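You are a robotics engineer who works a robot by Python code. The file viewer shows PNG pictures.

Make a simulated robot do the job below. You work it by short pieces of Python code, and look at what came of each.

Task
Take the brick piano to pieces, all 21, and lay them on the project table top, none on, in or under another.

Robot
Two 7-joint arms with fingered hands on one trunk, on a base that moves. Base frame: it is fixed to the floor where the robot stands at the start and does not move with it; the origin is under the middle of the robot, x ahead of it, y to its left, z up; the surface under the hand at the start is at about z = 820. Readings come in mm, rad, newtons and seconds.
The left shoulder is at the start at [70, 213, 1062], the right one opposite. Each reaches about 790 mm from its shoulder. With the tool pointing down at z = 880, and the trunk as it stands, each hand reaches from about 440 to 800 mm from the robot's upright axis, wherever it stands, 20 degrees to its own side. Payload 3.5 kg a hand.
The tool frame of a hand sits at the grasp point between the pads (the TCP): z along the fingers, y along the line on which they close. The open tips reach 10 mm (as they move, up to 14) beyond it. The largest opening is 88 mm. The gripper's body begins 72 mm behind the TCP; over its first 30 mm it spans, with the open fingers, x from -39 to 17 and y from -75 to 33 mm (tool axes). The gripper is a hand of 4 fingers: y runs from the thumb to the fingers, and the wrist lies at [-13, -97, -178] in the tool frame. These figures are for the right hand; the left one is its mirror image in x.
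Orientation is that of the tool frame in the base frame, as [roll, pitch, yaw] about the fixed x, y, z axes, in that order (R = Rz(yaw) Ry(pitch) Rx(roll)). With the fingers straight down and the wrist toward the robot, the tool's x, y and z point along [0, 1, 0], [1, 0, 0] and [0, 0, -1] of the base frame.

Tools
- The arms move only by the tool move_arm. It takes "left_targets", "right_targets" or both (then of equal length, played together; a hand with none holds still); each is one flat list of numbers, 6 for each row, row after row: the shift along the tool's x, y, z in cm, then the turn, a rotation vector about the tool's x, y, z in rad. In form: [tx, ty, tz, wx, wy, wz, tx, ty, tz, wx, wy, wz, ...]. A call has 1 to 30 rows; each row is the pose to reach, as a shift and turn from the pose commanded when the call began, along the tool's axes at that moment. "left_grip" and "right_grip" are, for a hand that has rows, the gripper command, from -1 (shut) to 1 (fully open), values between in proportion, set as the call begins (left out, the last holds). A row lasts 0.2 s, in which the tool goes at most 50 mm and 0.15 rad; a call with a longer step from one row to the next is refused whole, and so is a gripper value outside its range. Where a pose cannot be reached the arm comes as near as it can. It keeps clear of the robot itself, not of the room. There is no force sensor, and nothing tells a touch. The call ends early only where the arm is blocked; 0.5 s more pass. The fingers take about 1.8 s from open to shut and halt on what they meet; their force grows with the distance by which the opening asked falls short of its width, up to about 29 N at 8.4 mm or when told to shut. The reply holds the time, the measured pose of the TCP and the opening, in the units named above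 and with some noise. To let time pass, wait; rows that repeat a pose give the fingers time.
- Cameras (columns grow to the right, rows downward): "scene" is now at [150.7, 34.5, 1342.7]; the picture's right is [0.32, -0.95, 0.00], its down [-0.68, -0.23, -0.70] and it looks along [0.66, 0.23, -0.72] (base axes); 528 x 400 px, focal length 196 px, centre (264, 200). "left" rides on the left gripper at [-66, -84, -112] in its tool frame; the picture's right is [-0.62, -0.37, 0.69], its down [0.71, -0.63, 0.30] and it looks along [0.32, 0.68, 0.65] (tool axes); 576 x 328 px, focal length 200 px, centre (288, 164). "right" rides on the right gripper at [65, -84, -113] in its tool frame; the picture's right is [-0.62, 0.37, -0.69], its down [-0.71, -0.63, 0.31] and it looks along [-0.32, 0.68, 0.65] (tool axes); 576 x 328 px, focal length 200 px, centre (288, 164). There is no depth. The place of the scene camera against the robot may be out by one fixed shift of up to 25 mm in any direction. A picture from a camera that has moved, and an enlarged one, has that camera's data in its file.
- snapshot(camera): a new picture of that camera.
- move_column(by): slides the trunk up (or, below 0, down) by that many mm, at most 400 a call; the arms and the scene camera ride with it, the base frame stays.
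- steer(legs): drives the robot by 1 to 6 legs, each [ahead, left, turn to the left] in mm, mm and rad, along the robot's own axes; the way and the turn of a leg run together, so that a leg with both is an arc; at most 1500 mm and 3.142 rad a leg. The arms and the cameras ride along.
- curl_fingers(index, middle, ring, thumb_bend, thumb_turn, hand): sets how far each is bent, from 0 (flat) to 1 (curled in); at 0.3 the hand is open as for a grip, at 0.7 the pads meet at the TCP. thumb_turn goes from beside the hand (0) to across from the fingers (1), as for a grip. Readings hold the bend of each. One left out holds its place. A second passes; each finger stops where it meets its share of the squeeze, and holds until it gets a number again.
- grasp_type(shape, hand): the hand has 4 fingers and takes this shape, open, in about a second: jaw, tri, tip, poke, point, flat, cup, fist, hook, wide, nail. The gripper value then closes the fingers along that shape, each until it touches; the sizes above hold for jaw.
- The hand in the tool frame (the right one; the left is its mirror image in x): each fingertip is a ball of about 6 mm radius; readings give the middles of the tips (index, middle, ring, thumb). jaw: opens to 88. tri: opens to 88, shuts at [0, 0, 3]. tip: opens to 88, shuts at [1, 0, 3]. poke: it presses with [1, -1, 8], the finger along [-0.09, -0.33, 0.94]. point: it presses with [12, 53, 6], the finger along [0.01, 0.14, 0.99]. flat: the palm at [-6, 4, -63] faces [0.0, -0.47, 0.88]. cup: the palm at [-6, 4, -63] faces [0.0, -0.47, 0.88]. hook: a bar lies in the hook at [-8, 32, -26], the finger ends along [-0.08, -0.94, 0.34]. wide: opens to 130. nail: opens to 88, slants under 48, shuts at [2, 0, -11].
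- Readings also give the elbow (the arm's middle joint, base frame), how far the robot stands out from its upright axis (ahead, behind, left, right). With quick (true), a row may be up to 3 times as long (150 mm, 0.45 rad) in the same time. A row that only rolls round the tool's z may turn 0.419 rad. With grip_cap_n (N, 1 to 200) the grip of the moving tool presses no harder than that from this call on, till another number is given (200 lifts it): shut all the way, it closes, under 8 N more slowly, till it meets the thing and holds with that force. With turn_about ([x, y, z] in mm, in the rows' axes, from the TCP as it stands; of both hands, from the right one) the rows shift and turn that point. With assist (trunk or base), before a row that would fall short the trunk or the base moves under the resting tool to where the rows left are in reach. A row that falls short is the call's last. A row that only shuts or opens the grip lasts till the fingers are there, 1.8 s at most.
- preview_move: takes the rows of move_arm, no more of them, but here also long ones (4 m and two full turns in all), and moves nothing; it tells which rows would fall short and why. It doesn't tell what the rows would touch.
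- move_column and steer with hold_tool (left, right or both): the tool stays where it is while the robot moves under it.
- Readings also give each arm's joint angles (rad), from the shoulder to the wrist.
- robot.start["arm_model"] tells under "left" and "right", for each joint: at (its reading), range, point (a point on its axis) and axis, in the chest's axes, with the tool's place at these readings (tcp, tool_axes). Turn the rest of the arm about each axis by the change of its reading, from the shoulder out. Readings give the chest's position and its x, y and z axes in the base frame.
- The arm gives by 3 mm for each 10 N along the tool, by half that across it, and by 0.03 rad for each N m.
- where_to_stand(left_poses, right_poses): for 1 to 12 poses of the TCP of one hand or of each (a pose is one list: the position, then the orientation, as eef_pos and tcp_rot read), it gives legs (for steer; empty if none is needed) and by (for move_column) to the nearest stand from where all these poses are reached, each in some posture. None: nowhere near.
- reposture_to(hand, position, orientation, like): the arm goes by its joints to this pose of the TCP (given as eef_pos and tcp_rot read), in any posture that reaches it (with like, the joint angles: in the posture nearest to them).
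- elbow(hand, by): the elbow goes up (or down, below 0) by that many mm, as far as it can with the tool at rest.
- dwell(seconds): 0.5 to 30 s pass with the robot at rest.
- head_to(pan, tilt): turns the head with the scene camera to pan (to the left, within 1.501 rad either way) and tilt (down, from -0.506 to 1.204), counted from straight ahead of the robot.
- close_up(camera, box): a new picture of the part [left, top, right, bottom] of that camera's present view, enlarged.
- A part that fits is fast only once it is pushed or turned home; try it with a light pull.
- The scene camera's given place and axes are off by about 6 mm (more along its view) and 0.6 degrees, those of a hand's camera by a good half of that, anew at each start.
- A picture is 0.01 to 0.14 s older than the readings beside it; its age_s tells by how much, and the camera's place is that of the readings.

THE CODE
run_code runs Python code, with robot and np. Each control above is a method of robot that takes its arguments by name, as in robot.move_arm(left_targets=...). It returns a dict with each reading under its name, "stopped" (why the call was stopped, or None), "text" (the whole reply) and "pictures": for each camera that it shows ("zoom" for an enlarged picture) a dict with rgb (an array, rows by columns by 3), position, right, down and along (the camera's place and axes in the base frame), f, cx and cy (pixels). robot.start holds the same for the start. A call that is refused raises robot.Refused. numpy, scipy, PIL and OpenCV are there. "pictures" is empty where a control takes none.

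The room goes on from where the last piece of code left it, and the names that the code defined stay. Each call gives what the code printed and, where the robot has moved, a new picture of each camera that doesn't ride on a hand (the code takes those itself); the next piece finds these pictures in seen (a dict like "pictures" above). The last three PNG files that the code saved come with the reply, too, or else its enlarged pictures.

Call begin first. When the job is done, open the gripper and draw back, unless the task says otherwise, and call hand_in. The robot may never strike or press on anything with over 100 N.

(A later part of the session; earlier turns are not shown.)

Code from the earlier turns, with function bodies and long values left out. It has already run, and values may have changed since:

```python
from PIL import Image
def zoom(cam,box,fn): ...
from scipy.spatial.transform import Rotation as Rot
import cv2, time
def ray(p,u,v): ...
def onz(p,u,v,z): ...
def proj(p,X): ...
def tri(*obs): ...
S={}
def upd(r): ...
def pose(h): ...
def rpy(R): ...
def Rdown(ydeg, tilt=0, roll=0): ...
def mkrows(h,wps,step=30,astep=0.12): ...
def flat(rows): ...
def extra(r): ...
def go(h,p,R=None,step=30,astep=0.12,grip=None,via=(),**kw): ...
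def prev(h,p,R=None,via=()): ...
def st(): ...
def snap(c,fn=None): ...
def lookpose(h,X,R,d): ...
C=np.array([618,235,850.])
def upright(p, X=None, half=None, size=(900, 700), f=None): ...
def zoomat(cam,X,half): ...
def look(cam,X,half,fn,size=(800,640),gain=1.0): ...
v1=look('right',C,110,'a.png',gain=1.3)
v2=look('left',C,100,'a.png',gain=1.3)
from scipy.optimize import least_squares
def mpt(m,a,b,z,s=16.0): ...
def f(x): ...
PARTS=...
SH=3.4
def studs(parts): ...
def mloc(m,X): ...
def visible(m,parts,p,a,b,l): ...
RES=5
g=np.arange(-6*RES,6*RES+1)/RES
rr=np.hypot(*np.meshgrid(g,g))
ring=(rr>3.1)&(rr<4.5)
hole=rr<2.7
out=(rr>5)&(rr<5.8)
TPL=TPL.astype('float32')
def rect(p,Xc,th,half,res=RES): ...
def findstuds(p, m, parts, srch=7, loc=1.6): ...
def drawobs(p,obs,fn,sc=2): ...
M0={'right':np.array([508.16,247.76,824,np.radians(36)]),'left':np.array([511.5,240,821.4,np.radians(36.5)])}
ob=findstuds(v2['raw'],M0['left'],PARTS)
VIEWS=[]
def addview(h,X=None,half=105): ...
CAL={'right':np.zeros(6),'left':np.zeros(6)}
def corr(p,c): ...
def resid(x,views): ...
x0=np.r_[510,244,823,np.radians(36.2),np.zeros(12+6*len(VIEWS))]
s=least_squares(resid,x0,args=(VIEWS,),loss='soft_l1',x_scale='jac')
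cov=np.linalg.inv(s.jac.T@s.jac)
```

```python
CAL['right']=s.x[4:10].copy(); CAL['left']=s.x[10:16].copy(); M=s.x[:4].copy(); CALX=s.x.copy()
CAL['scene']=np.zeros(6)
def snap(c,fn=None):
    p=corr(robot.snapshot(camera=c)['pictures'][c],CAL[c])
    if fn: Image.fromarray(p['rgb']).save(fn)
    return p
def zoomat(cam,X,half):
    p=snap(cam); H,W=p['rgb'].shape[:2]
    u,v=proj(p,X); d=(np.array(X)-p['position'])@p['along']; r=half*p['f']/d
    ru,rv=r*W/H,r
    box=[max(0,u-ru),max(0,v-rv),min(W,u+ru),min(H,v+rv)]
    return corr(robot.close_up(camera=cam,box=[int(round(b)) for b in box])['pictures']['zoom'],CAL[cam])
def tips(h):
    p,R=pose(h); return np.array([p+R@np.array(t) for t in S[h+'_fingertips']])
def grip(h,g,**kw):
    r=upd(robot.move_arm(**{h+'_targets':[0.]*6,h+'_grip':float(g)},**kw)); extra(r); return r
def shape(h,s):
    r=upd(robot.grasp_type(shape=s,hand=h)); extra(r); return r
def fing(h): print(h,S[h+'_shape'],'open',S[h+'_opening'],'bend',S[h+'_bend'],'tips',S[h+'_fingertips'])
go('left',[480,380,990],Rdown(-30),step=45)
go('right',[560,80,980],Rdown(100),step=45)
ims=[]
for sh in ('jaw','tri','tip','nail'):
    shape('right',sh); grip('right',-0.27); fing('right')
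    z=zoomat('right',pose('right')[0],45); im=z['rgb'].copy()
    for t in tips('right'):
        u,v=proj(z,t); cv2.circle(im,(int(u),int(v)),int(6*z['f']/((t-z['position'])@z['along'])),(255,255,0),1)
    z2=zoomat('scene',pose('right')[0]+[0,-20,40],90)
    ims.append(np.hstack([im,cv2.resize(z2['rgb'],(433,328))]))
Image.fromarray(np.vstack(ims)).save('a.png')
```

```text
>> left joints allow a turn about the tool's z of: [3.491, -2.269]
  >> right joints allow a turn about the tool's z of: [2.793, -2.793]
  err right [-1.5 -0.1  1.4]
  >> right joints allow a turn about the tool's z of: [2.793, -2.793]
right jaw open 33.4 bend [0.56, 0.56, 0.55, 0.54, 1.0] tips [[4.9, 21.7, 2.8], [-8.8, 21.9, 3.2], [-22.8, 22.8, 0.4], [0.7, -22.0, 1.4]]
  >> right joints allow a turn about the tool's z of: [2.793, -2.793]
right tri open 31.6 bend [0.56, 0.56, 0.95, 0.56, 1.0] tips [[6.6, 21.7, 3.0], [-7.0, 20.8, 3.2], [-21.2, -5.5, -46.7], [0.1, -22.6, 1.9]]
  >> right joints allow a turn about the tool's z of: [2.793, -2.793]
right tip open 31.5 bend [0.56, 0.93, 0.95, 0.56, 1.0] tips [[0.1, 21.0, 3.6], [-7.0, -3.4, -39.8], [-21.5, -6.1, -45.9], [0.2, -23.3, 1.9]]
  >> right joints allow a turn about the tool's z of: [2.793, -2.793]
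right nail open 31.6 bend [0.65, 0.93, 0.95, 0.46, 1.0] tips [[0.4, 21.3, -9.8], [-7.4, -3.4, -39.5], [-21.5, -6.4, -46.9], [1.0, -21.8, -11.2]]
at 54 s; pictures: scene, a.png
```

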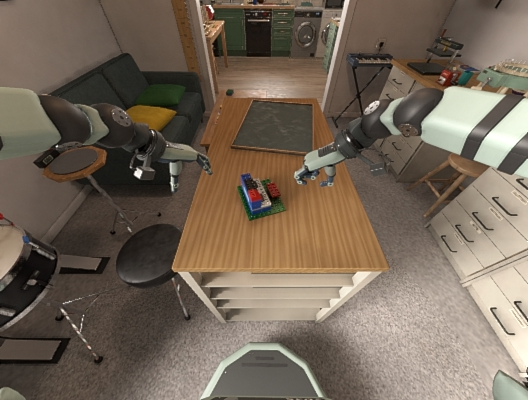

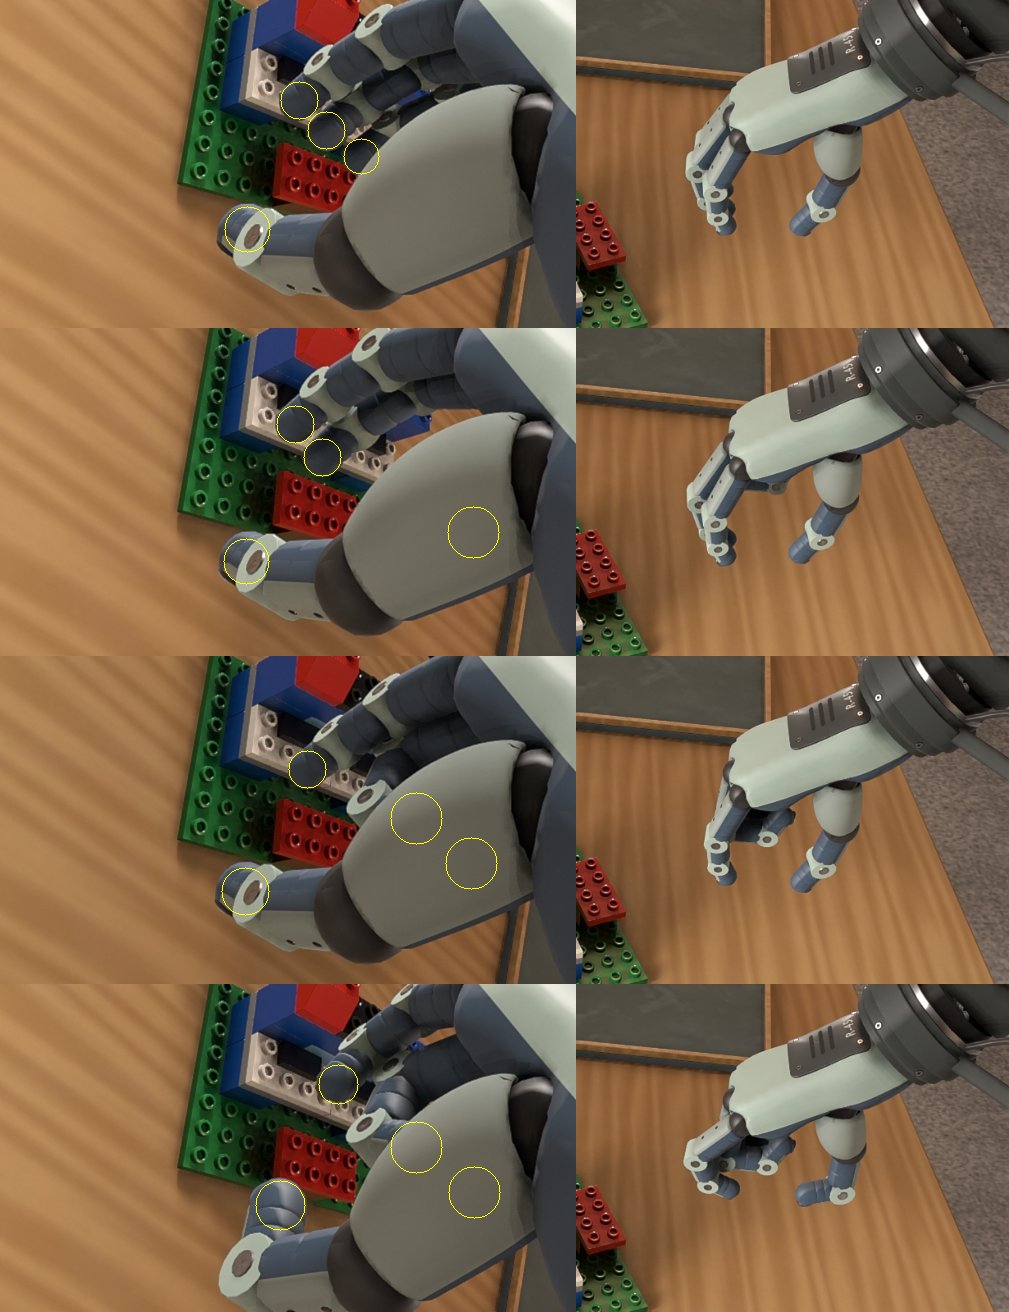

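```python
def G(op): return float(np.clip(op/44-1,-1,1))
def settle(h,p,R=None,tol=0.6,n=2):
    for i in range(n):
        q,Rq=pose(h)
        if np.linalg.norm(q-p)<tol and (R is None or np.linalg.norm(Rot.from_matrix(Rq.T@R).as_rotvec())<0.005): break
        go(h,p,R)
def extra(r):
    L=[l for l in r['text'].split('\n') if not any(l.startswith(k) for k in ('time_s','left_','right_','trunk travel','robot x','stands out','chest ','head pan')) and 'joints allow a turn' not in l]
    if L: print('  >>',' | '.join(L))
def rel(h,d=(0,0,0),w=(0,0,0),n=1,about=None,grip=None,**kw):
    # shift d, rotation vector w (both base axes); about: base point
    p0,R0=pose(h); d=np.array(d,float); w=np.array(w,float); rows=[]
    for i in range(1,n+1):
        Ri=Rot.from_rotvec(w*i/n).as_matrix()
        di=d*i/n+((Ri-np.eye(3))@(p0-np.array(about)) if about is not None else 0)
        rows.append(np.r_[R0.T@di/10,R0.T@w*i/n])
    a={h+'_targets':flat(rows)}
    if grip is not None: a[h+'_grip']=float(grip)
    r=upd(robot.move_arm(**a,**kw)); extra(r); return r
TH=np.degrees(M[3])
shape('right','tri')
R=Rdown(TH); P=mpt(M,5,7,3.5*6.4+2.3)
go('right',P+[0,0,90],R,step=40,grip=G(80)); go('right',P+[0,0,25],R); settle('right',P+[0,0,25],R)
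go('right',P,R,step=12); settle('right',P,R)
print([mloc(M,t)/[16,16,6.4] for t in tips('right')]); fing('right')
q=look('right',P,60,'a.png',gain=1.3)
z=zoomat('scene',P+[0,0,30],110); Image.fromarray(z['rgb']).save('b.png')
```

```text
err right [ 1.01  0.96 -3.15]
  err right [ 2.61 -0.94  2.15]
  err right [-2.49 -0.34 -0.45]
[array([7.71, 6.57, 3.12]), array([7.88, 7.55, 3.32]), array([ 4.64,  8.37, 10.97]), array([2.05, 7.03, 3.48])]
right tri open 80.2 bend [0.35, 0.34, 0.95, 0.33, 0.97] tips [[7.1, 43.2, 4.4], [-8.7, 45.8, 3.0], [-21.3, -5.9, -46.1], [0.0, -47.3, 1.9]]
at 62 s; pictures: scene, a.png, b.png
```

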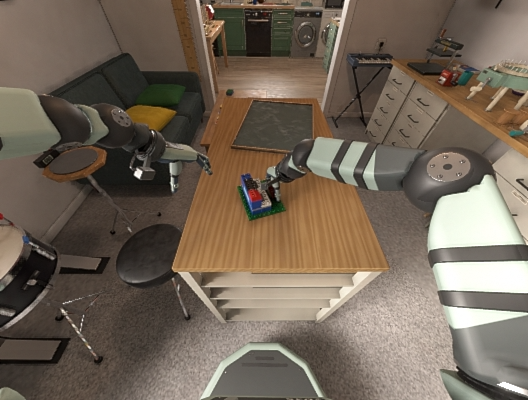

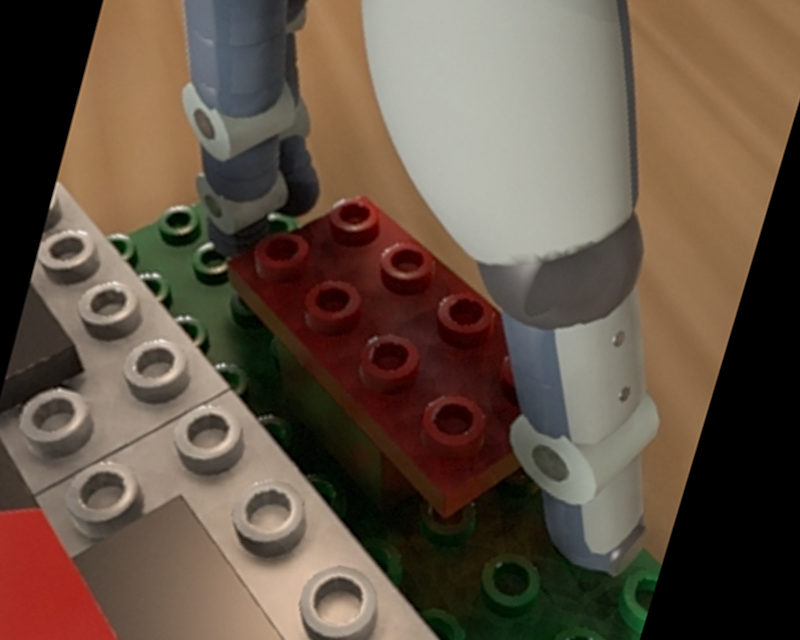

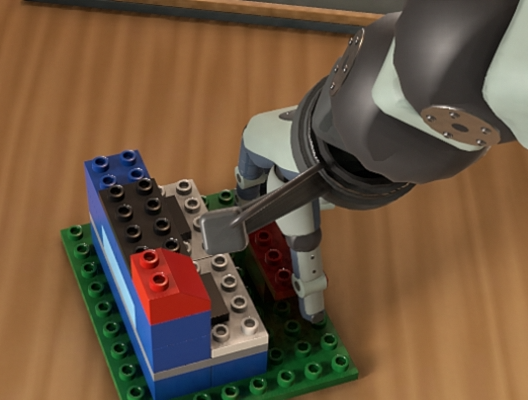

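```python
def dwell(t=0.5): return upd(robot.dwell(seconds=t))
print(pose('right')[0]-P,S['time_s']); dwell(); print(pose('right')[0]-P,S['time_s'],S['chest position'])
for d in ([0,0,2],[0,0,2],[0,0,2],[0,0,-2],[0,0,-2],[0,0,-2],[1,0,0],[-1,0,0],[0,1,0],[0,-1,0]):
    rel('right',d); a=pose('right')[0]-P; t=S['time_s']; dwell(); print(d,a,pose('right')[0]-P,t,S['chest position'],S['right_tcp_rot'])
```

```text
[ 0.31 -0.14 -0.45] 62.1
[ 0.51 -0.24 -0.45] 62.6 [31.8, 46.4, 1060.9]
[0, 0, 2] [ 0.31 -0.84  0.55] [ 0.41 -0.84  0.65] 63.1 [31.8, 46.4, 1060.9] [3.14, -0.005, 2.202]
[0, 0, 2] [-0.09 -0.74  3.15] [ 0.01 -0.84  2.95] 64.3 [31.7, 46.4, 1060.9] [3.14, -0.005, 2.202]
[0, 0, 2] [ 0.31 -0.84  5.25] [ 0.41 -0.94  5.25] 65.2 [31.8, 46.4, 1060.9] [3.14, -0.005, 2.202]
[0, 0, -2] [-0.49 -0.34  2.55] [-0.19 -0.54  2.45] 66.3 [31.8, 46.5, 1060.9] [3.14, -0.005, 2.202]
[0, 0, -2] [ 0.31 -1.44  1.85] [ 0.21 -1.44  1.75] 67.3 [31.8, 46.4, 1060.9] [3.14, -0.005, 2.202]
[0, 0, -2] [ 0.41  0.36 -0.25] [ 0.31  0.36 -0.35] 68.3 [31.8, 46.5, 1060.9] [3.14, -0.005, 2.202]
[1, 0, 0] [ 0.31  0.26 -0.35] [ 2.51  1.06 -0.95] 69.1 [31.9, 46.5, 1060.8] [3.14, -0.005, 2.204]
[-1, 0, 0] [ 2.11  0.26 -0.35] [ 2.11  0.26 -0.25] 70.0 [31.8, 46.5, 1060.9] [3.14, -0.005, 2.202]
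[0, 1, 0] [ 0.71  0.56 -0.25] [0.71 0.56 0.05] 71.2 [31.8, 46.5, 1060.9] [3.14, -0.005, 2.202]
[0, -1, 0] [ 0.31 -1.54 -1.65] [ 0.31 -1.54 -1.55] 72.1 [31.8, 46.5, 1060.9] [3.14, -0.005, 2.202]
at 73 s; pictures: scene
```

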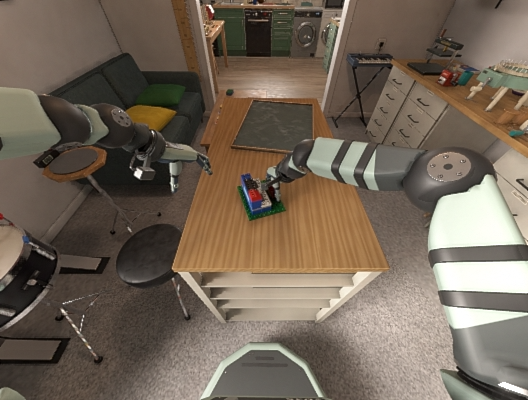

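```python
CMD={h:pose(h) for h in('left','right')}
CMD['right']=(P+np.array([0.6,-0.5,-0.6]),pose('right')[1])
def sync(h,k=1.0):
    p,R=pose(h); q,Q=CMD[h]
    CMD[h]=(q+k*(p-q),Q@Rot.from_rotvec(k*Rot.from_matrix(Q.T@R).as_rotvec()).as_matrix())
def defl(h):
    p,R=pose(h); q,Q=CMD[h]
    return p-q,Rot.from_matrix(R@Q.T).as_rotvec()
def interp(h,wps,step,astep):
    pp,Rp=CMD[h]; out=[]
    for p,R in wps:
        p=np.array(p,float); R=Rp if R is None else R
        w=Rot.from_matrix(Rp.T@R).as_rotvec()
        n=max(1,int(np.ceil(np.linalg.norm(p-pp)/step-1e-6)),int(np.ceil(np.linalg.norm(w)/astep-1e-6)))
        out+=[(pp+(p-pp)*i/n,Rp@Rot.from_rotvec(w*i/n).as_matrix()) for i in range(1,n+1)]
        pp,Rp=p,R
    return out
def torows(h,poses):
    p0,R0=CMD[h]
    return flat([np.r_[R0.T@(p-p0)/10,Rot.from_matrix(R0.T@R).as_rotvec()] for p,R in poses])
class Short(Exception): pass
def play(paths,grips={},k=None,**kw):
    n=max(len(v) for v in paths.values()); a={}; dist={}
    for h,v in paths.items():
        v=v+[v[-1]]*(n-len(v)); a[h+'_targets']=torows(h,v); dist[h]=np.linalg.norm(v[-1][0]-CMD[h][0])+100*np.linalg.norm(Rot.from_matrix(CMD[h][1].T@v[-1][1]).as_rotvec())
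        if grips.get(h) is not None: a[h+'_grip']=float(grips[h])
    r=upd(robot.move_arm(**a,**kw)); extra(r)
    bad=bool(r['stopped']) or 'short' in r['text']
    for h,v in paths.items():
        CMD[h]=v[-1]
        if bad: print('  !!',h,'off by',defl(h)[0]); sync(h,1.0)
        else:
            e=defl(h)[0]
            if k is None and np.linalg.norm(e)>3: print('  err',h,e)
            sync(h,(0.7 if dist[h]>40 else 0.35) if k is None else k)
    if bad: raise Short(r['stopped'])
    return r
def go(h,p,R=None,step=35,astep=0.12,grip=None,via=(),k=None,**kw):
    ps=interp(h,list(via)+[(p,R)],step,astep)
    while ps:
        r=play({h:ps[:30]},{h:grip},k,**kw); ps=ps[30:]
    return r
def relposes(h,d=(0,0,0),w=(0,0,0),n=1,about=None):
    p0,R0=CMD[h]; d=np.array(d,float); w=np.array(w,float); out=[]
    for i in range(1,n+1):
        Ri=Rot.from_rotvec(w*i/n).as_matrix()
        out.append((p0+d*i/n+((Ri-np.eye(3))@(p0-np.array(about)) if about is not None else 0),Ri@R0))
    return out
def rel(h,d=(0,0,0),w=(0,0,0),n=1,about=None,grip=None,k=0,**kw):
    return play({h:relposes(h,d,w,n,about)},{h:grip},k,**kw)
def grip(h,g,k=0,**kw): return play({h:[CMD[h]]},{h:g},k,**kw)
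def prev(h,p,R=None,via=()):
    r=robot.preview_move(**{h+'_targets':torows(h,interp(h,list(via)+[(p,R)],50,0.15)[:30])}); print(r['text'].split('\n')[0]); return r
def rep(h):
    d,w=defl(h); print(h,'defl',d,'rot(mrad)',np.round(w*1000),'open',S[h+'_opening'],'tips',S[h+'_fingertips'])
go('right',P+[0,0,0],R); grip('right',-1); rep('right')
q=look('right',P,60,'a.png',gain=1.3)
rel('right',[0,0,6],n=4); rep('right')
q=look('right',P,60,'b.png',gain=1.3)
z=zoomat('scene',P+[0,0,30],110); Image.fromarray(z['rgb']).save('c.png')
```

```text
right defl [-0.37 -0.77  0.08] rot(mrad) [-8.  1.  4.] open 53.8 tips [[7.7, 37.2, 5.9], [-8.2, 37.7, 2.4], [-21.4, -5.8, -50.2], [0.6, -33.7, 3.0]]
right defl [-2.07 -0.57 -0.12] rot(mrad) [-8.  1.  2.] open 52.5 tips [[7.7, 37.2, 5.9], [-7.4, 37.0, 3.0], [-19.7, -3.7, -54.9], [1.5, -32.2, 2.8]]
at 76 s; pictures: scene, a.png, b.png, c.png
```

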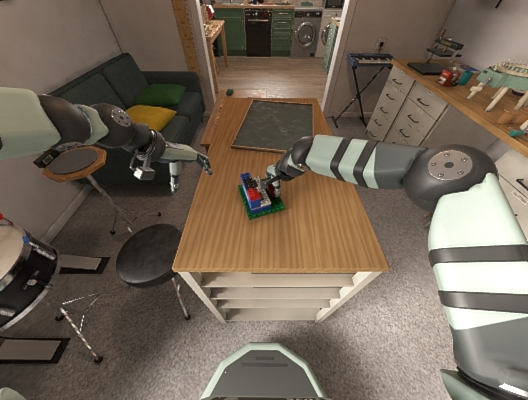

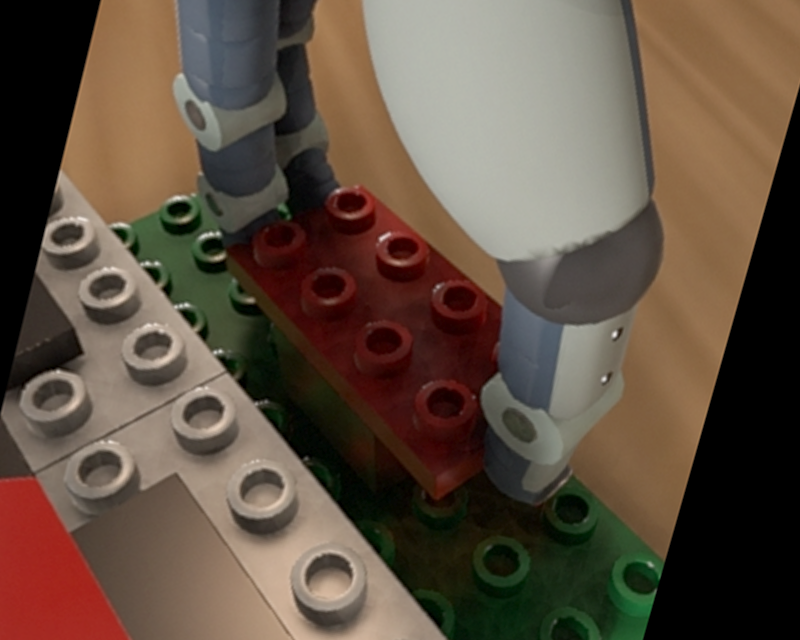

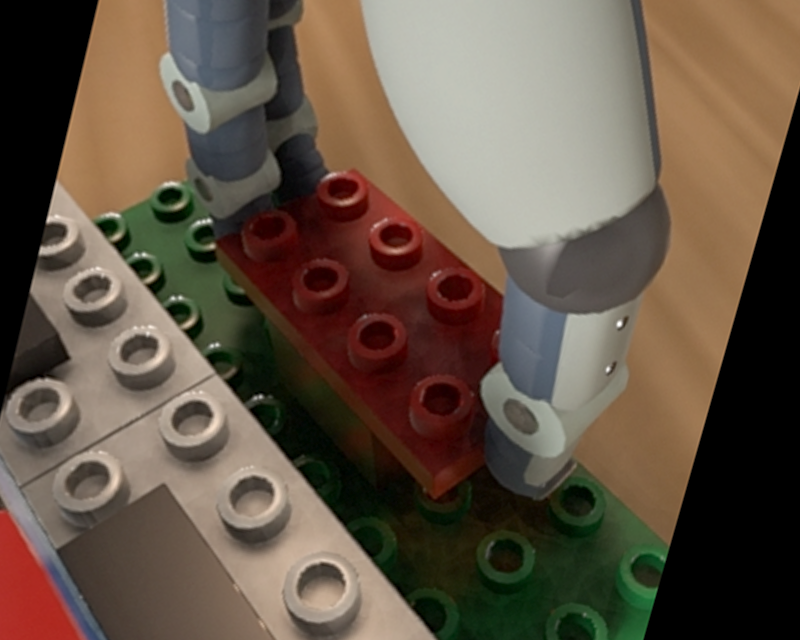

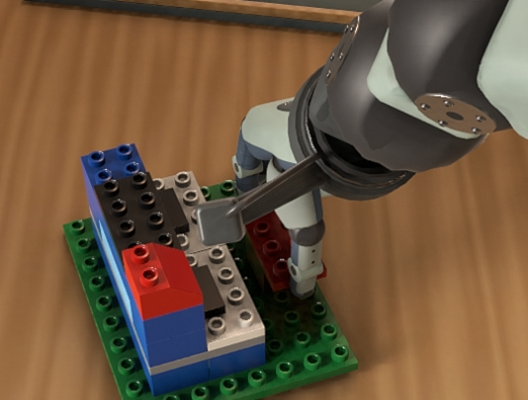

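```python
rel('right',[0,0,-6],n=3); rep('right')
def fitM(h,X=None,half=100,parts=None,M1=None,show=None,srch=7):
    parts=PARTS if parts is None else parts; M1=M if M1 is None else M1
    z=zoomat(h,mpt(M1,5,4,20) if X is None else X,half)
    m=M1.copy()
    for it in range(2):
        ob=np.array(findstuds(z,m,parts,srch=srch if it==0 else 3,loc=2.5 if it==0 else 1.3))
        if len(ob)<4: print('few studs',len(ob)); return M1
        def f(x):
            mm=np.array([x[0],x[1],M1[2],x[2]])
            return np.array([onz(z,u,v,mm[2]+l*6.4+SH)[:2]-mpt(mm,a,b,0)[:2] for a,b,l,u,v,_ in ob]).ravel()
        s=least_squares(f,m[[0,1,3]],loss='cauchy',f_scale=0.4); m[[0,1,3]]=s.x
    c0=mpt(M1,5,4,0);c1=mpt(m,5,4,0)
    print('fit',h,len(ob),'med res %.2f'%np.median(np.abs(s.fun)),'centre shift',c1-c0,'dth %.2f'%np.degrees(m[3]-M1[3]),'th %.1f'%np.degrees(m[3]))
    if show: drawobs(z,ob,show)
    return m
shape('left','poke'); fing('left')
RL=Rdown(-40,22)
def pokepose(X,R): 
    t=np.array(S['left_fingertips'][0]); return np.array(X)-R@t
Xp=mpt(M,5,2,11*6.4+6)
prev('left',pokepose(Xp+[0,0,30],RL),RL)
go('left',pokepose(Xp+[0,0,30],RL),RL,via=[(pokepose(Xp+[-20,30,70],RL),RL)])
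m=fitM('left',show='a.png'); m2=fitM('right')
z=zoomat('scene',Xp+[0,0,30],130); Image.fromarray(z['rgb']).save('c.png')
```

```text
right defl [-1.47  0.13 -0.42] rot(mrad) [-8.  1.  2.] open 52.5 tips [[7.7, 37.2, 5.9], [-7.4, 37.0, 3.0], [-19.7, -3.7, -54.9], [1.5, -32.2, 2.8]]
left poke open 0.0 bend [0.71, 0.9, 0.92, 1.0, 0.89] tips [[-2.5, -0.3, 3.2], [6.7, -2.7, -34.6], [21.0, -6.1, -42.5], [-11.7, 2.6, -29.4]]
every row is in reach
fit left 31 med res 0.13 centre shift [1.12 2.51 0.  ] dth 0.23 th 36.2
fit right 31 med res 0.24 centre shift [1.51 1.24 0.  ] dth 0.34 th 36.3
at 80 s; pictures: scene, a.png, c.png
```

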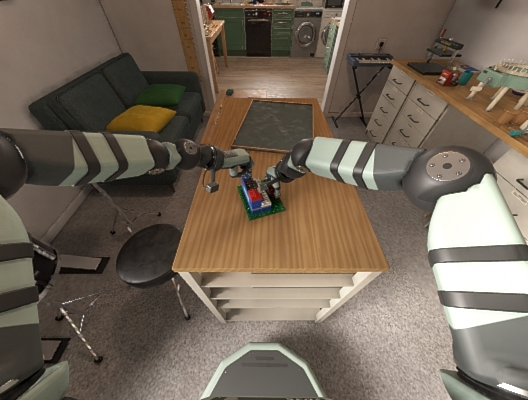

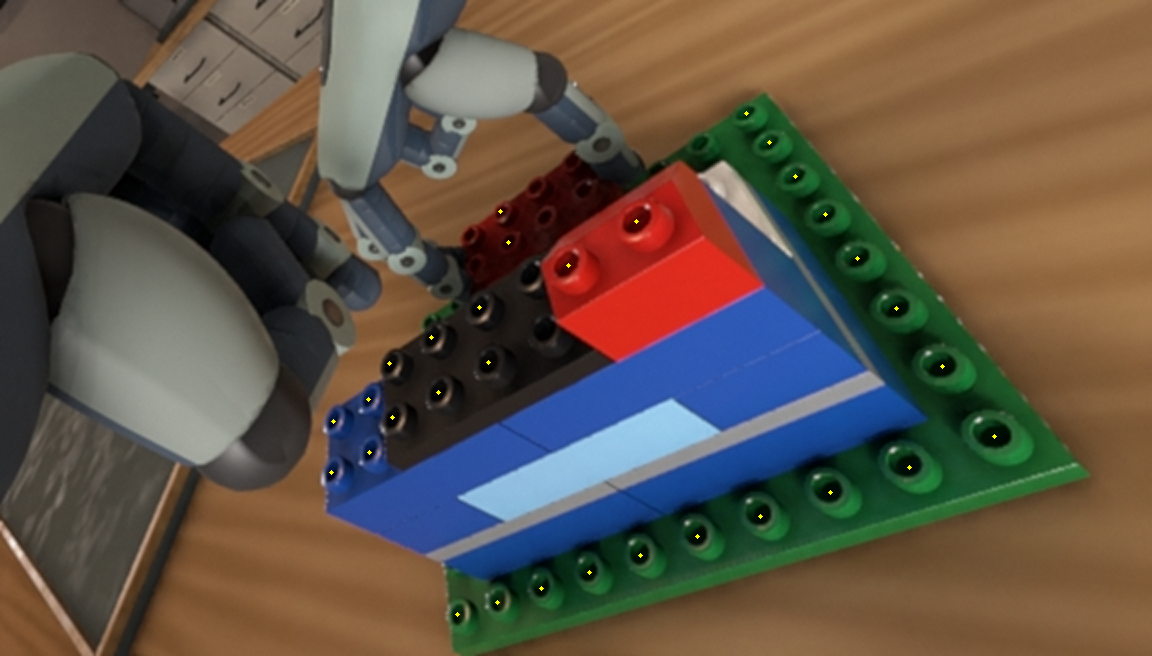

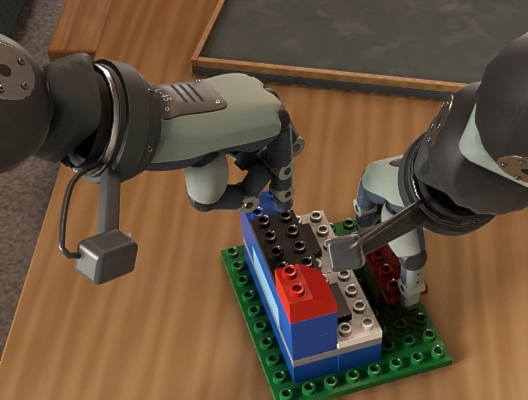

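```python
M=(m+m2)/2
Xp=mpt(M,5,2,11*6.4+6)
go('left',pokepose(Xp+[0,0,5],RL),RL,step=12); rep('left')
for i in range(5):
    rel('left',[0,0,-2]); rep('left'); print('   tip',mloc(M,tips('left')[0])-[80,32,11*6.4+6],S['left_bend'])
z=zoomat('left',Xp,50); Image.fromarray(z['rgb']).save('c.png')
```

```text
left defl [0.22 0.8  1.28] rot(mrad) [-4. -0.  0.] open 0.0 tips [[-2.5, -0.3, 3.2], [7.4, -3.1, -40.0], [20.5, -6.1, -46.4], [-5.0, -2.9, -34.2]]
left defl [-0.88 -0.4   0.78] rot(mrad) [-2.  1.  0.] open 0.0 tips [[-2.5, -0.3, 3.2], [7.4, -3.1, -40.0], [20.5, -6.1, -46.4], [-5.0, -2.9, -34.2]]
   tip [-0.61 -0.47  4.48] [0.71, 0.93, 0.95, 1.0, 1.0]
left defl [0.02 0.6  1.58] rot(mrad) [-4. -0.  0.] open 0.0 tips [[-2.5, -0.3, 3.2], [7.4, -3.1, -40.0], [20.5, -6.1, -46.4], [-5.0, -2.9, -34.2]]
   tip [ 0.71 -0.74  3.28] [0.71, 0.93, 0.95, 1.0, 1.0]
left defl [ 0.62 -0.2   1.68] rot(mrad) [-4. -0.  0.] open 0.0 tips [[-2.5, -0.3, 3.2], [7.4, -3.1, -40.0], [20.5, -6.1, -46.4], [-5.0, -2.9, -34.2]]
   tip [0.72 0.26 1.38] [0.71, 0.93, 0.95, 1.0, 1.0]
left defl [-0.18 -1.    0.78] rot(mrad) [-4. -0.  0.] open 0.0 tips [[-2.5, -0.3, 3.2], [7.4, -3.1, -40.0], [20.5, -6.1, -46.4], [-5.0, -2.9, -34.2]]
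   tip [-0.4   0.43 -1.52] [0.71, 0.93, 0.95, 1.0, 1.0]
left defl [-0.78  0.5   2.28] rot(mrad) [-4. -0.  0.] open 0.0 tips [[-1.9, 1.5, 2.9], [7.4, -3.1, -40.0], [20.5, -6.1, -46.4], [-5.0, -2.9, -34.2]]
   tip [ 0.96  0.23 -1.06] [0.71, 0.93, 0.95, 1.0, 1.0]
at 85 s; pictures: scene, c.png
```

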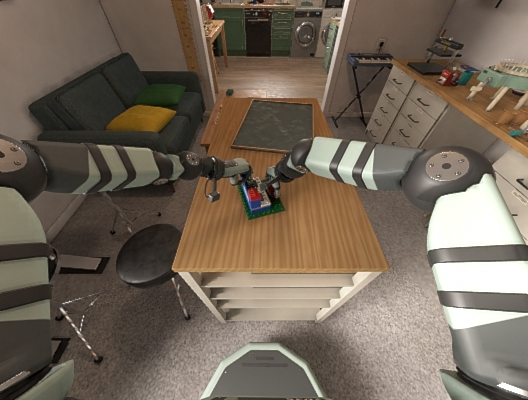

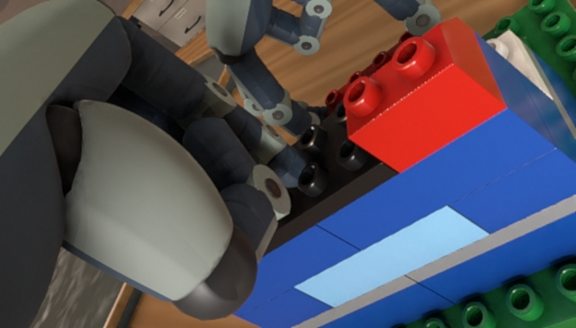

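```python
def axes(m=None):
    th=(M if m is None else m)[3]
    return np.array([np.cos(th),np.sin(th),0]),np.array([np.sin(th),-np.cos(th),0])
ea,eb=axes()
rel('left',[0,0,-3]); rep('left'); print('   tip',mloc(M,tips('left')[0])-[80,32,11*6.4+6],S['left_bend'])
piv=mpt(M,6,7,3*6.4)
ims=[]
for i in range(4):
    # lift the near end: rotate about -eb ... near end (smaller a) goes up
    ax=np.cross(-ea,[0,0,1.]); ax/=np.linalg.norm(ax)
    rel('right',w=ax*0.04,about=piv,n=2); rep('right'); print('  L',defl('left')[0])
    z=zoomat('right',mpt(M,4,6.5,18),45); ims.append(z['rgb'])
Image.fromarray(np.vstack([np.hstack(ims[:2]),np.hstack(ims[2:])])).save('a.png')
```

```text
left defl [-0.28  0.1   4.98] rot(mrad) [-6. -7.  0.] open 0.0 tips [[-2.1, -0.4, 3.3], [7.4, -3.1, -40.0], [20.5, -6.1, -46.4], [-5.0, -2.9, -34.2]]
   tip [ 0.56 -0.64 -2.45] [0.71, 0.93, 0.95, 1.0, 1.0]
right defl [-1.65  0.09 -0.64] rot(mrad) [-3.  1. -3.] open 51.9 tips [[8.1, 37.5, 4.9], [-6.8, 36.7, 2.7], [-21.3, -2.9, -55.0], [-1.1, -32.2, 2.0]]
  L [-0.78  0.2   4.88]
right defl [ 1.75  0.04 -0.76] rot(mrad) [ 2. -7. -2.] open 51.8 tips [[8.1, 37.5, 4.9], [-6.8, 36.7, 2.7], [-21.3, -2.9, -55.0], [-1.1, -32.2, 2.0]]
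  L [-0.78  0.2   4.88]
right defl [-0.18 -1.12 -0.26] rot(mrad) [-2.  5. -4.] open 51.8 tips [[8.1, 37.5, 4.9], [-6.8, 36.7, 2.7], [-21.3, -2.9, -55.0], [0.3, -32.2, 1.9]]
  L [-0.78  0.1   4.98]
right defl [-0.33 -1.01 -0.44] rot(mrad) [-2. -1.  6.] open 51.9 tips [[5.9, 36.8, 4.4], [-7.3, 36.7, 3.1], [-21.3, -2.9, -55.0], [0.3, -32.2, 3.0]]
  L [-0.78  0.1   4.98]
at 88 s; pictures: scene, a.png
```

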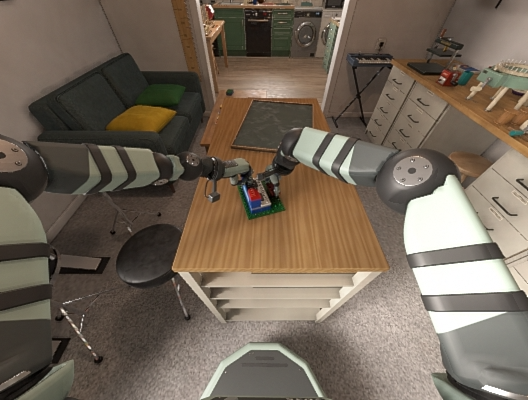

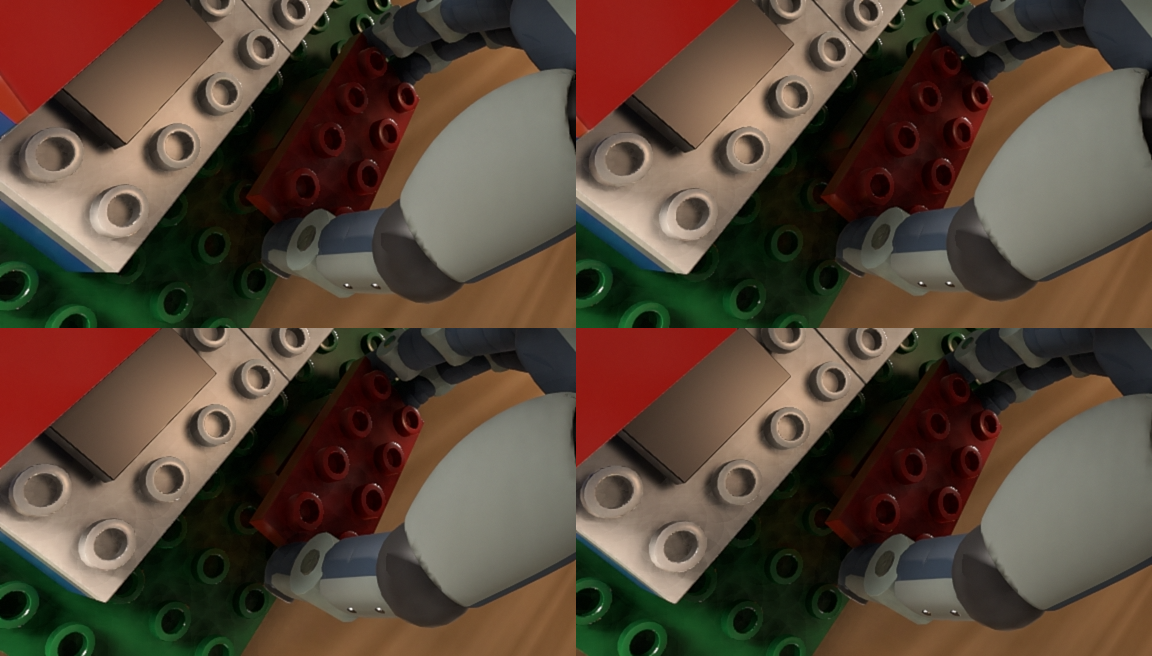

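```python
for i in range(3):
    rel('right',[0,0,3.5],n=2); rep('right'); print('  L',defl('left')[0])
q=look('right',mpt(M,5,7,20),55,'a.png',gain=1.6)
z=zoomat('scene',mpt(M,5,6,20),80); Image.fromarray(z['rgb']).save('c.png')
```

```text
right defl [-0.53 -0.71 -0.24] rot(mrad) [-4. -2.  7.] open 51.9 tips [[5.9, 36.8, 4.4], [-9.4, 37.7, 3.1], [-21.3, -2.9, -55.0], [1.3, -32.5, 2.3]]
  L [-0.28  0.3   4.38]
right defl [ 0.27  0.09 -0.14] rot(mrad) [-3. -3.  6.] open 51.3 tips [[6.2, 36.9, 4.7], [-7.0, 36.9, 3.3], [-21.3, -2.9, -55.0], [-0.4, -32.6, 1.5]]
  L [0.82 0.6  5.18]
right defl [-0.13 -2.31 -1.04] rot(mrad) [-2. -0.  6.] open 51.3 tips [[6.2, 36.9, 4.7], [-7.0, 36.9, 3.3], [-21.3, -2.9, -55.0], [-0.4, -32.6, 1.5]]
  L [-0.18  0.    4.08]
at 91 s; pictures: scene, a.png, c.png
```

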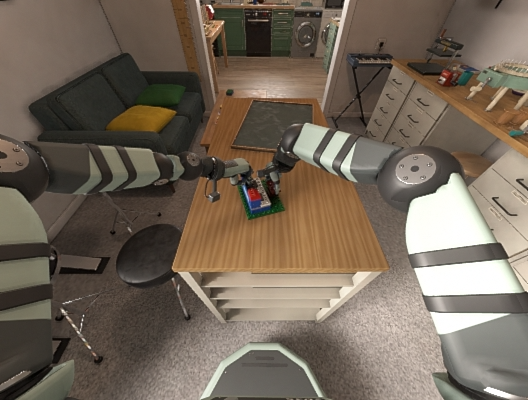

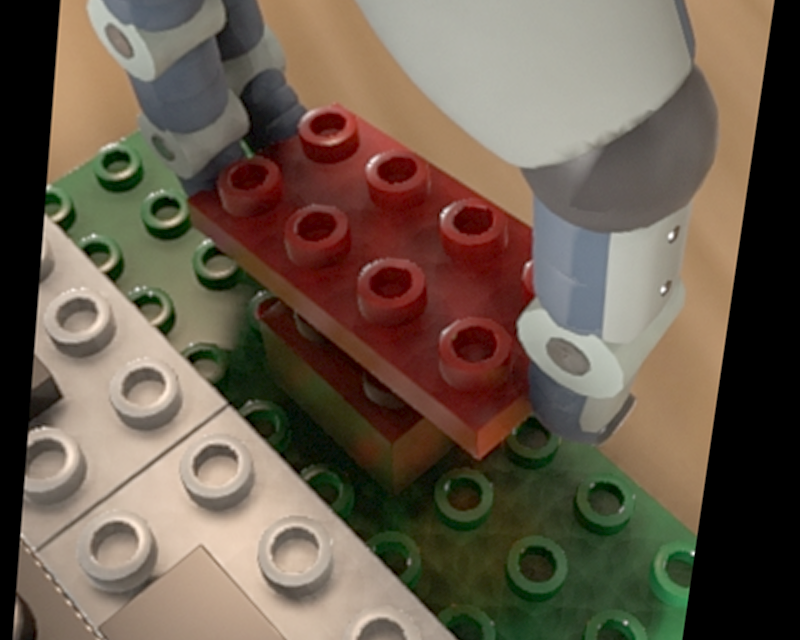

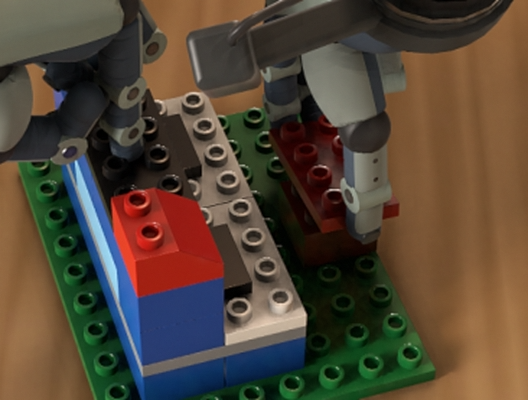

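```python
TA=np.radians(16.0); en=np.array([np.cos(TA),np.sin(TA),0]); et=np.array([-np.sin(TA),np.cos(TA),0]); ZT=821.0
def T(n,t,z=0): return n*en+t*et+np.array([0,0,ZT+z])
def tn(X): return np.array([X@en,X@et,X[2]-ZT])
del PARTS['bench']
p0=CMD['right'][0]
go('right',T(740,-235,90),Rdown(16),via=[(p0+[0,0,40]+eb*25,Rdown(TH)),(p0+[0,0,50]+eb*90,Rdown(TH))],step=30)
rep('right')
def topview(p,n0,n1,t0,t1,res=1.5,z=0,grid=50):
    N,Tt=np.meshgrid(np.arange(n1,n0,-1/res),np.arange(t1,t0,-1/res),indexing='ij')
    X=N[...,None]*en+Tt[...,None]*et+np.array([0,0,ZT+z]); uv=proj(p,X).astype('float32')
    uv[((X-p['position'])@p['along'])<1]=-10
    im=cv2.remap(p['rgb'],uv[...,0]-.5,uv[...,1]-.5,cv2.INTER_CUBIC)
    if grid:
        for n in range(int(np.ceil(n0/grid))*grid,int(n1),grid):
            for t in range(int(np.ceil(t0/grid))*grid,int(t1),grid):
                cv2.drawMarker(im,(int((t1-t)*res),int((n1-n)*res)),(0,255,255),cv2.MARKER_CROSS,5)
                if n%100==0 and t%100==0: cv2.putText(im,'%d,%d'%(n,t),(int((t1-t)*res)+3,int((n1-n)*res)-3),0,0.35,(255,255,255))
    return im
z=corr(robot.close_up(camera='scene',box=[160,130,400,285])['pictures']['zoom'],CAL['scene'])
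Image.fromarray(topview(z,370,1020,-370,340,1.1)).save('a.png')
p=snap('right'); Image.fromarray(topview(p,550,1020,-370,150,1.3)).save('b.png')
```

```text
right defl [ 0.78 -0.23  0.03] rot(mrad) [-1.  1.  2.] open 51.0 tips [[6.7, 37.9, 4.1], [-7.0, 36.9, 3.3], [-21.3, -2.9, -55.0], [-0.4, -32.6, 1.5]]
at 95 s; pictures: scene, a.png, b.png
```

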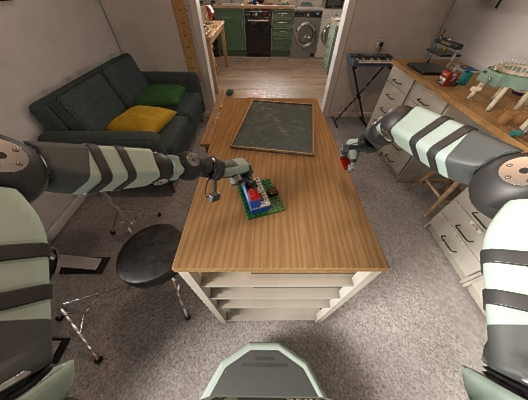

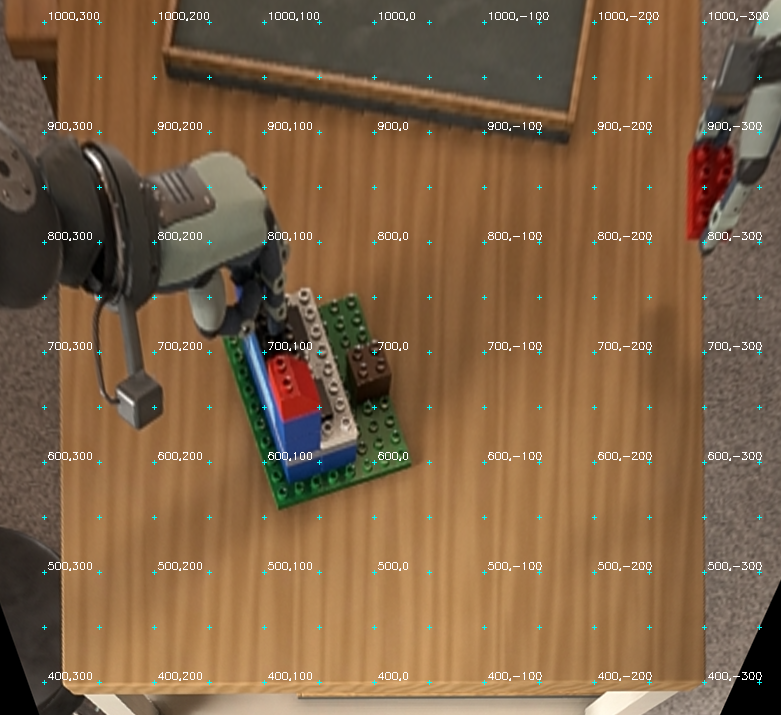

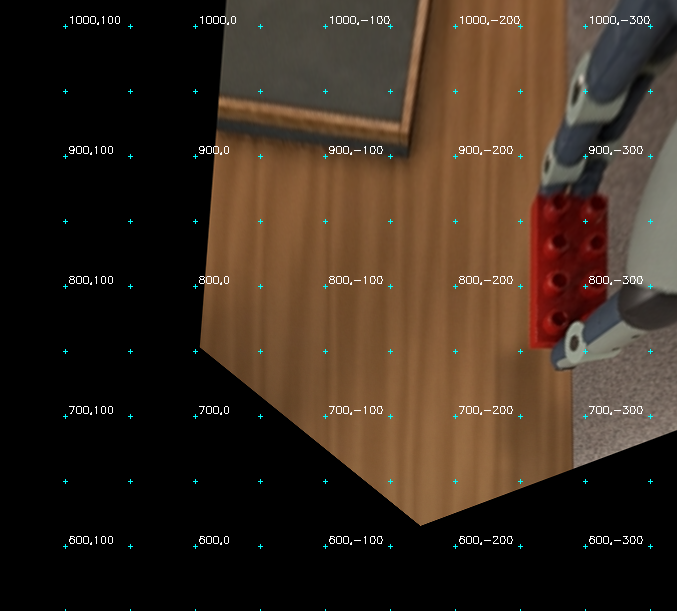

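```python
go('right',T(770,-232,18),Rdown(16),via=[(T(770,-232,50),None)],step=20)
for i in range(5):
    rel('right',[0,0,-2]); print(tn(CMD['right'][0]),defl('right')[0],tips('right')[:,2]-6-ZT)
q=look('right',T(770,-232,3),55,'a.png',gain=1.3)
```

```text
[ 769.08 -231.61   15.79] [-1.13  0.85  0.51] [ 6.25  7.27 65.32  7.25]
[ 769.08 -231.61   13.79] [-1.83  0.45  0.71] [ 4.45  5.47 63.52  5.45]
[ 769.08 -231.61   11.79] [-0.53  0.25  1.21] [ 1.34  3.98 62.06  3.94]
[ 769.08 -231.61    9.79] [-0.23  2.15  1.61] [-0.26  2.38 60.46  3.65]
[ 769.08 -231.61    7.79] [-1.03 -0.65  1.11] [-2.67  0.64 57.91  1.08]
at 100 s; pictures: scene, a.png
```

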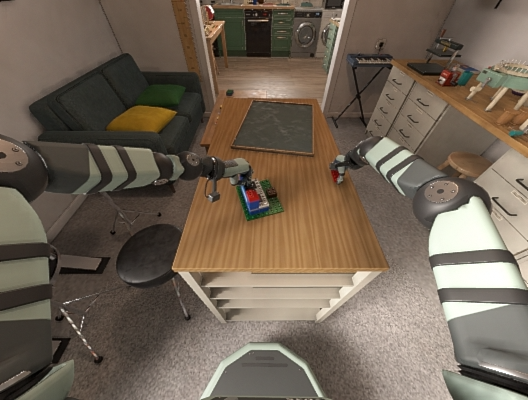

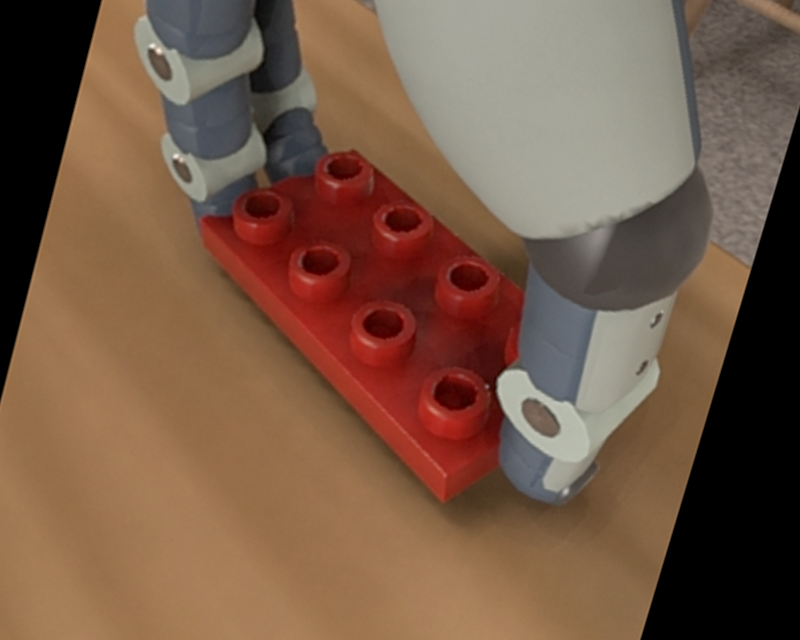

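```python
ZT=820.0
rel('right',[0,0,1]); grip('right',G(68)); grip('right',G(78)); rel('right',[0,0,60],n=3,k=0.5)
q=look('right',T(770,-232,3),55,'a.png',gain=1.3,size=(600,480))
DONE={'bench':(770,-232)}
TH=np.degrees(M[3]); R=Rdown(TH); P=mpt(M,5,7,13+2.5)
go('right',P+[0,0,35],R,via=[(P+[0,0,70]+eb*70,R)],grip=G(48))
m2=fitM('right'); P=mpt(m2,5,7,13+2.5)
go('right',P,R,step=12); fing('right')
q=look('right',P,55,'b.png',gain=1.5,size=(600,480))
```

```text
fit right 38 med res 0.12 centre shift [ 2.75 -1.73  0.  ] dth -1.39 th 34.9
right tri open 49.1 bend [0.48, 0.48, 0.95, 0.47, 1.0] tips [[7.2, 30.9, 2.7], [-7.9, 30.1, 4.2], [-20.7, -6.5, -46.3], [0.2, -31.4, 3.3]]
at 109 s; pictures: scene, a.png, b.png
```

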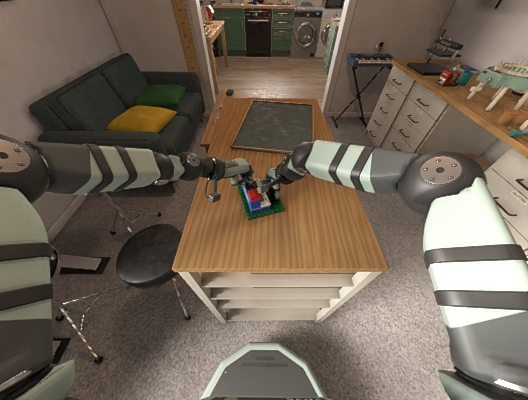

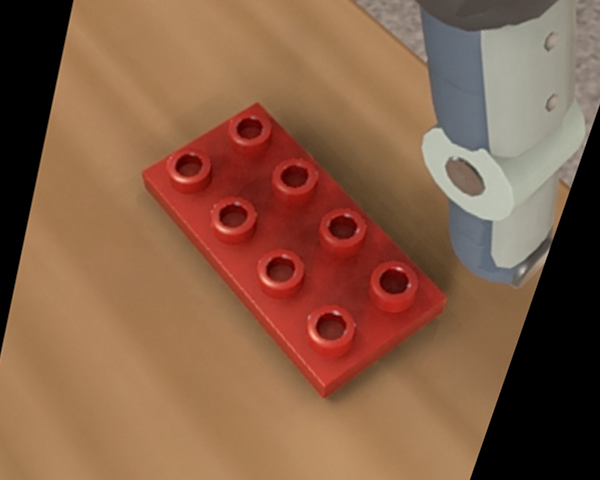

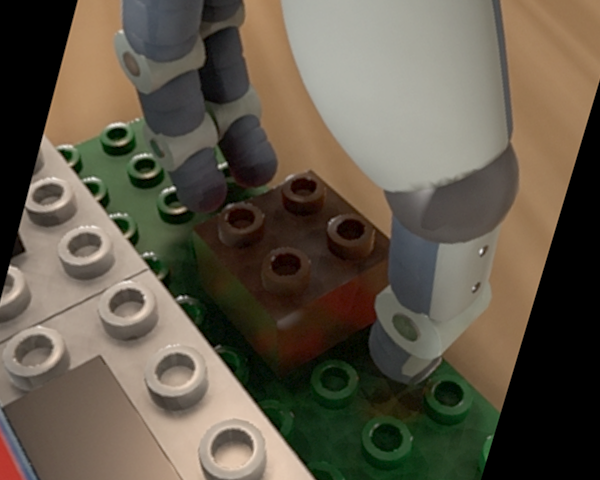

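```python
M=m2; ea,eb=axes()
def pry(h,piv,side,ang=0.16,n=4,lift=0.0,verbose=True):
    # side: horizontal unit vector from pivot toward the edge that rises
    ax=np.cross(side,[0,0,1.]); ax/=np.linalg.norm(ax); o='left' if h=='right' else 'right'
    for i in range(n):
        rel(h,d=[0,0,lift/n],w=ax*ang/n,about=np.array(piv)+[0,0,lift*i/n],n=2)
        if verbose: d,w=defl(h); print('  pry',i,d,np.round(w*1000),S[h+'_opening'],'| other',defl(o)[0])
grip('right',-1); rep('right')
pry('right',mpt(M,6,7,0),-ea)
rel('right',[0,0,10],n=4); rep('right')
q=look('right',P,55,'b.png',gain=1.5,size=(600,480))
```

```text
right defl [0.15 0.82 1.47] rot(mrad) [-1. -1.  0.] open 19.9 tips [[7.0, 15.5, 2.8], [-9.0, 16.4, 3.2], [-21.2, -6.4, -51.0], [-0.4, -21.1, 3.3]]
  pry 0 [ 0.23 -1.04  0.42] [ 0. -0. -2.] 19.2 | other [ 0.72 -1.    4.98]
  pry 1 [ 1.5  -0.71  0.6 ] [-0. -1. -3.] 19.1 | other [ 0.52 -0.7   4.98]
  pry 2 [0.14 0.8  0.41] [ 0. -1. -1.] 19.1 | other [ 0.72 -0.6   4.68]
  pry 3 [ 0.26  0.79 -0.26] [ 7. -1.  4.] 19.1 | other [ 0.52 -0.1   4.88]
right defl [ 1.06  0.59 -0.16] rot(mrad) [ 5. -1. -5.] open 19.5 tips [[5.2, 17.4, 2.4], [-9.9, 16.1, 3.4], [-21.1, -3.7, -54.7], [1.4, -21.2, 2.3]]
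at 116 s; pictures: scene, b.png
```

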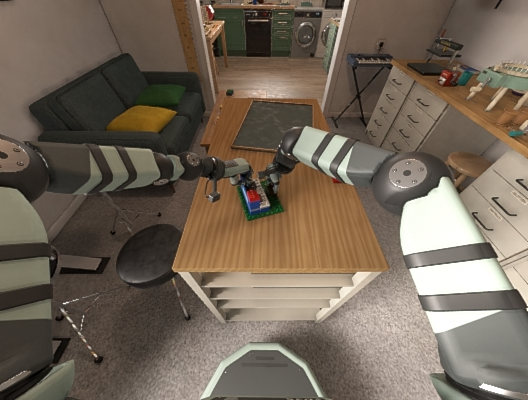

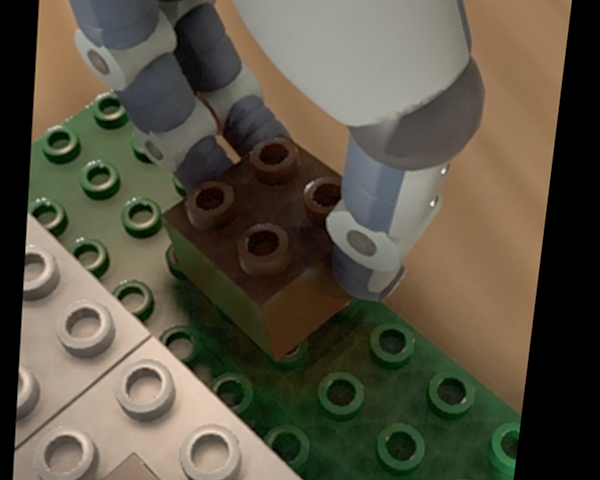

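```python
def place(h,name,n,t,hz,yd=16,op=46,fn='a.png',over=60,R=None):
    R=Rdown(yd) if R is None else R
    p0=CMD[h][0]; zt=max(p0[2],ZT+hz+over); X=T(n,t,hz)
    go(h,np.array([X[0],X[1],zt]),R,step=30)
    go(h,X,R,via=[(X+[0,0,12],R)],step=20,k=0); d=defl(h)[0]
    grip(h,G(op-8)); grip(h,G(op)); rel(h,[0,0,55],n=3,k=0.5)
    DONE[name]=(n,t); print('placed',name,'defl',d)
    if fn: look(h,T(n,t,8),55,fn,gain=1.3,size=(500,400))
del PARTS['brown']
go('right',CMD['right'][0]+[0,0,40]+eb*60,Rdown(TH),via=[(CMD['right'][0]+[0,0,25]+eb*10,None)])
place('right','brown',685,-232,16.5)
rel('left',[0,0,35],n=3,k=0.7)
m=fitM('left')
```

```text
placed brown defl [ 0.49  0.3  -0.1 ]
fit left 29 med res 0.17 centre shift [-5.6   4.06  0.  ] dth 0.40 th 35.3
at 126 s; pictures: scene, a.png
```

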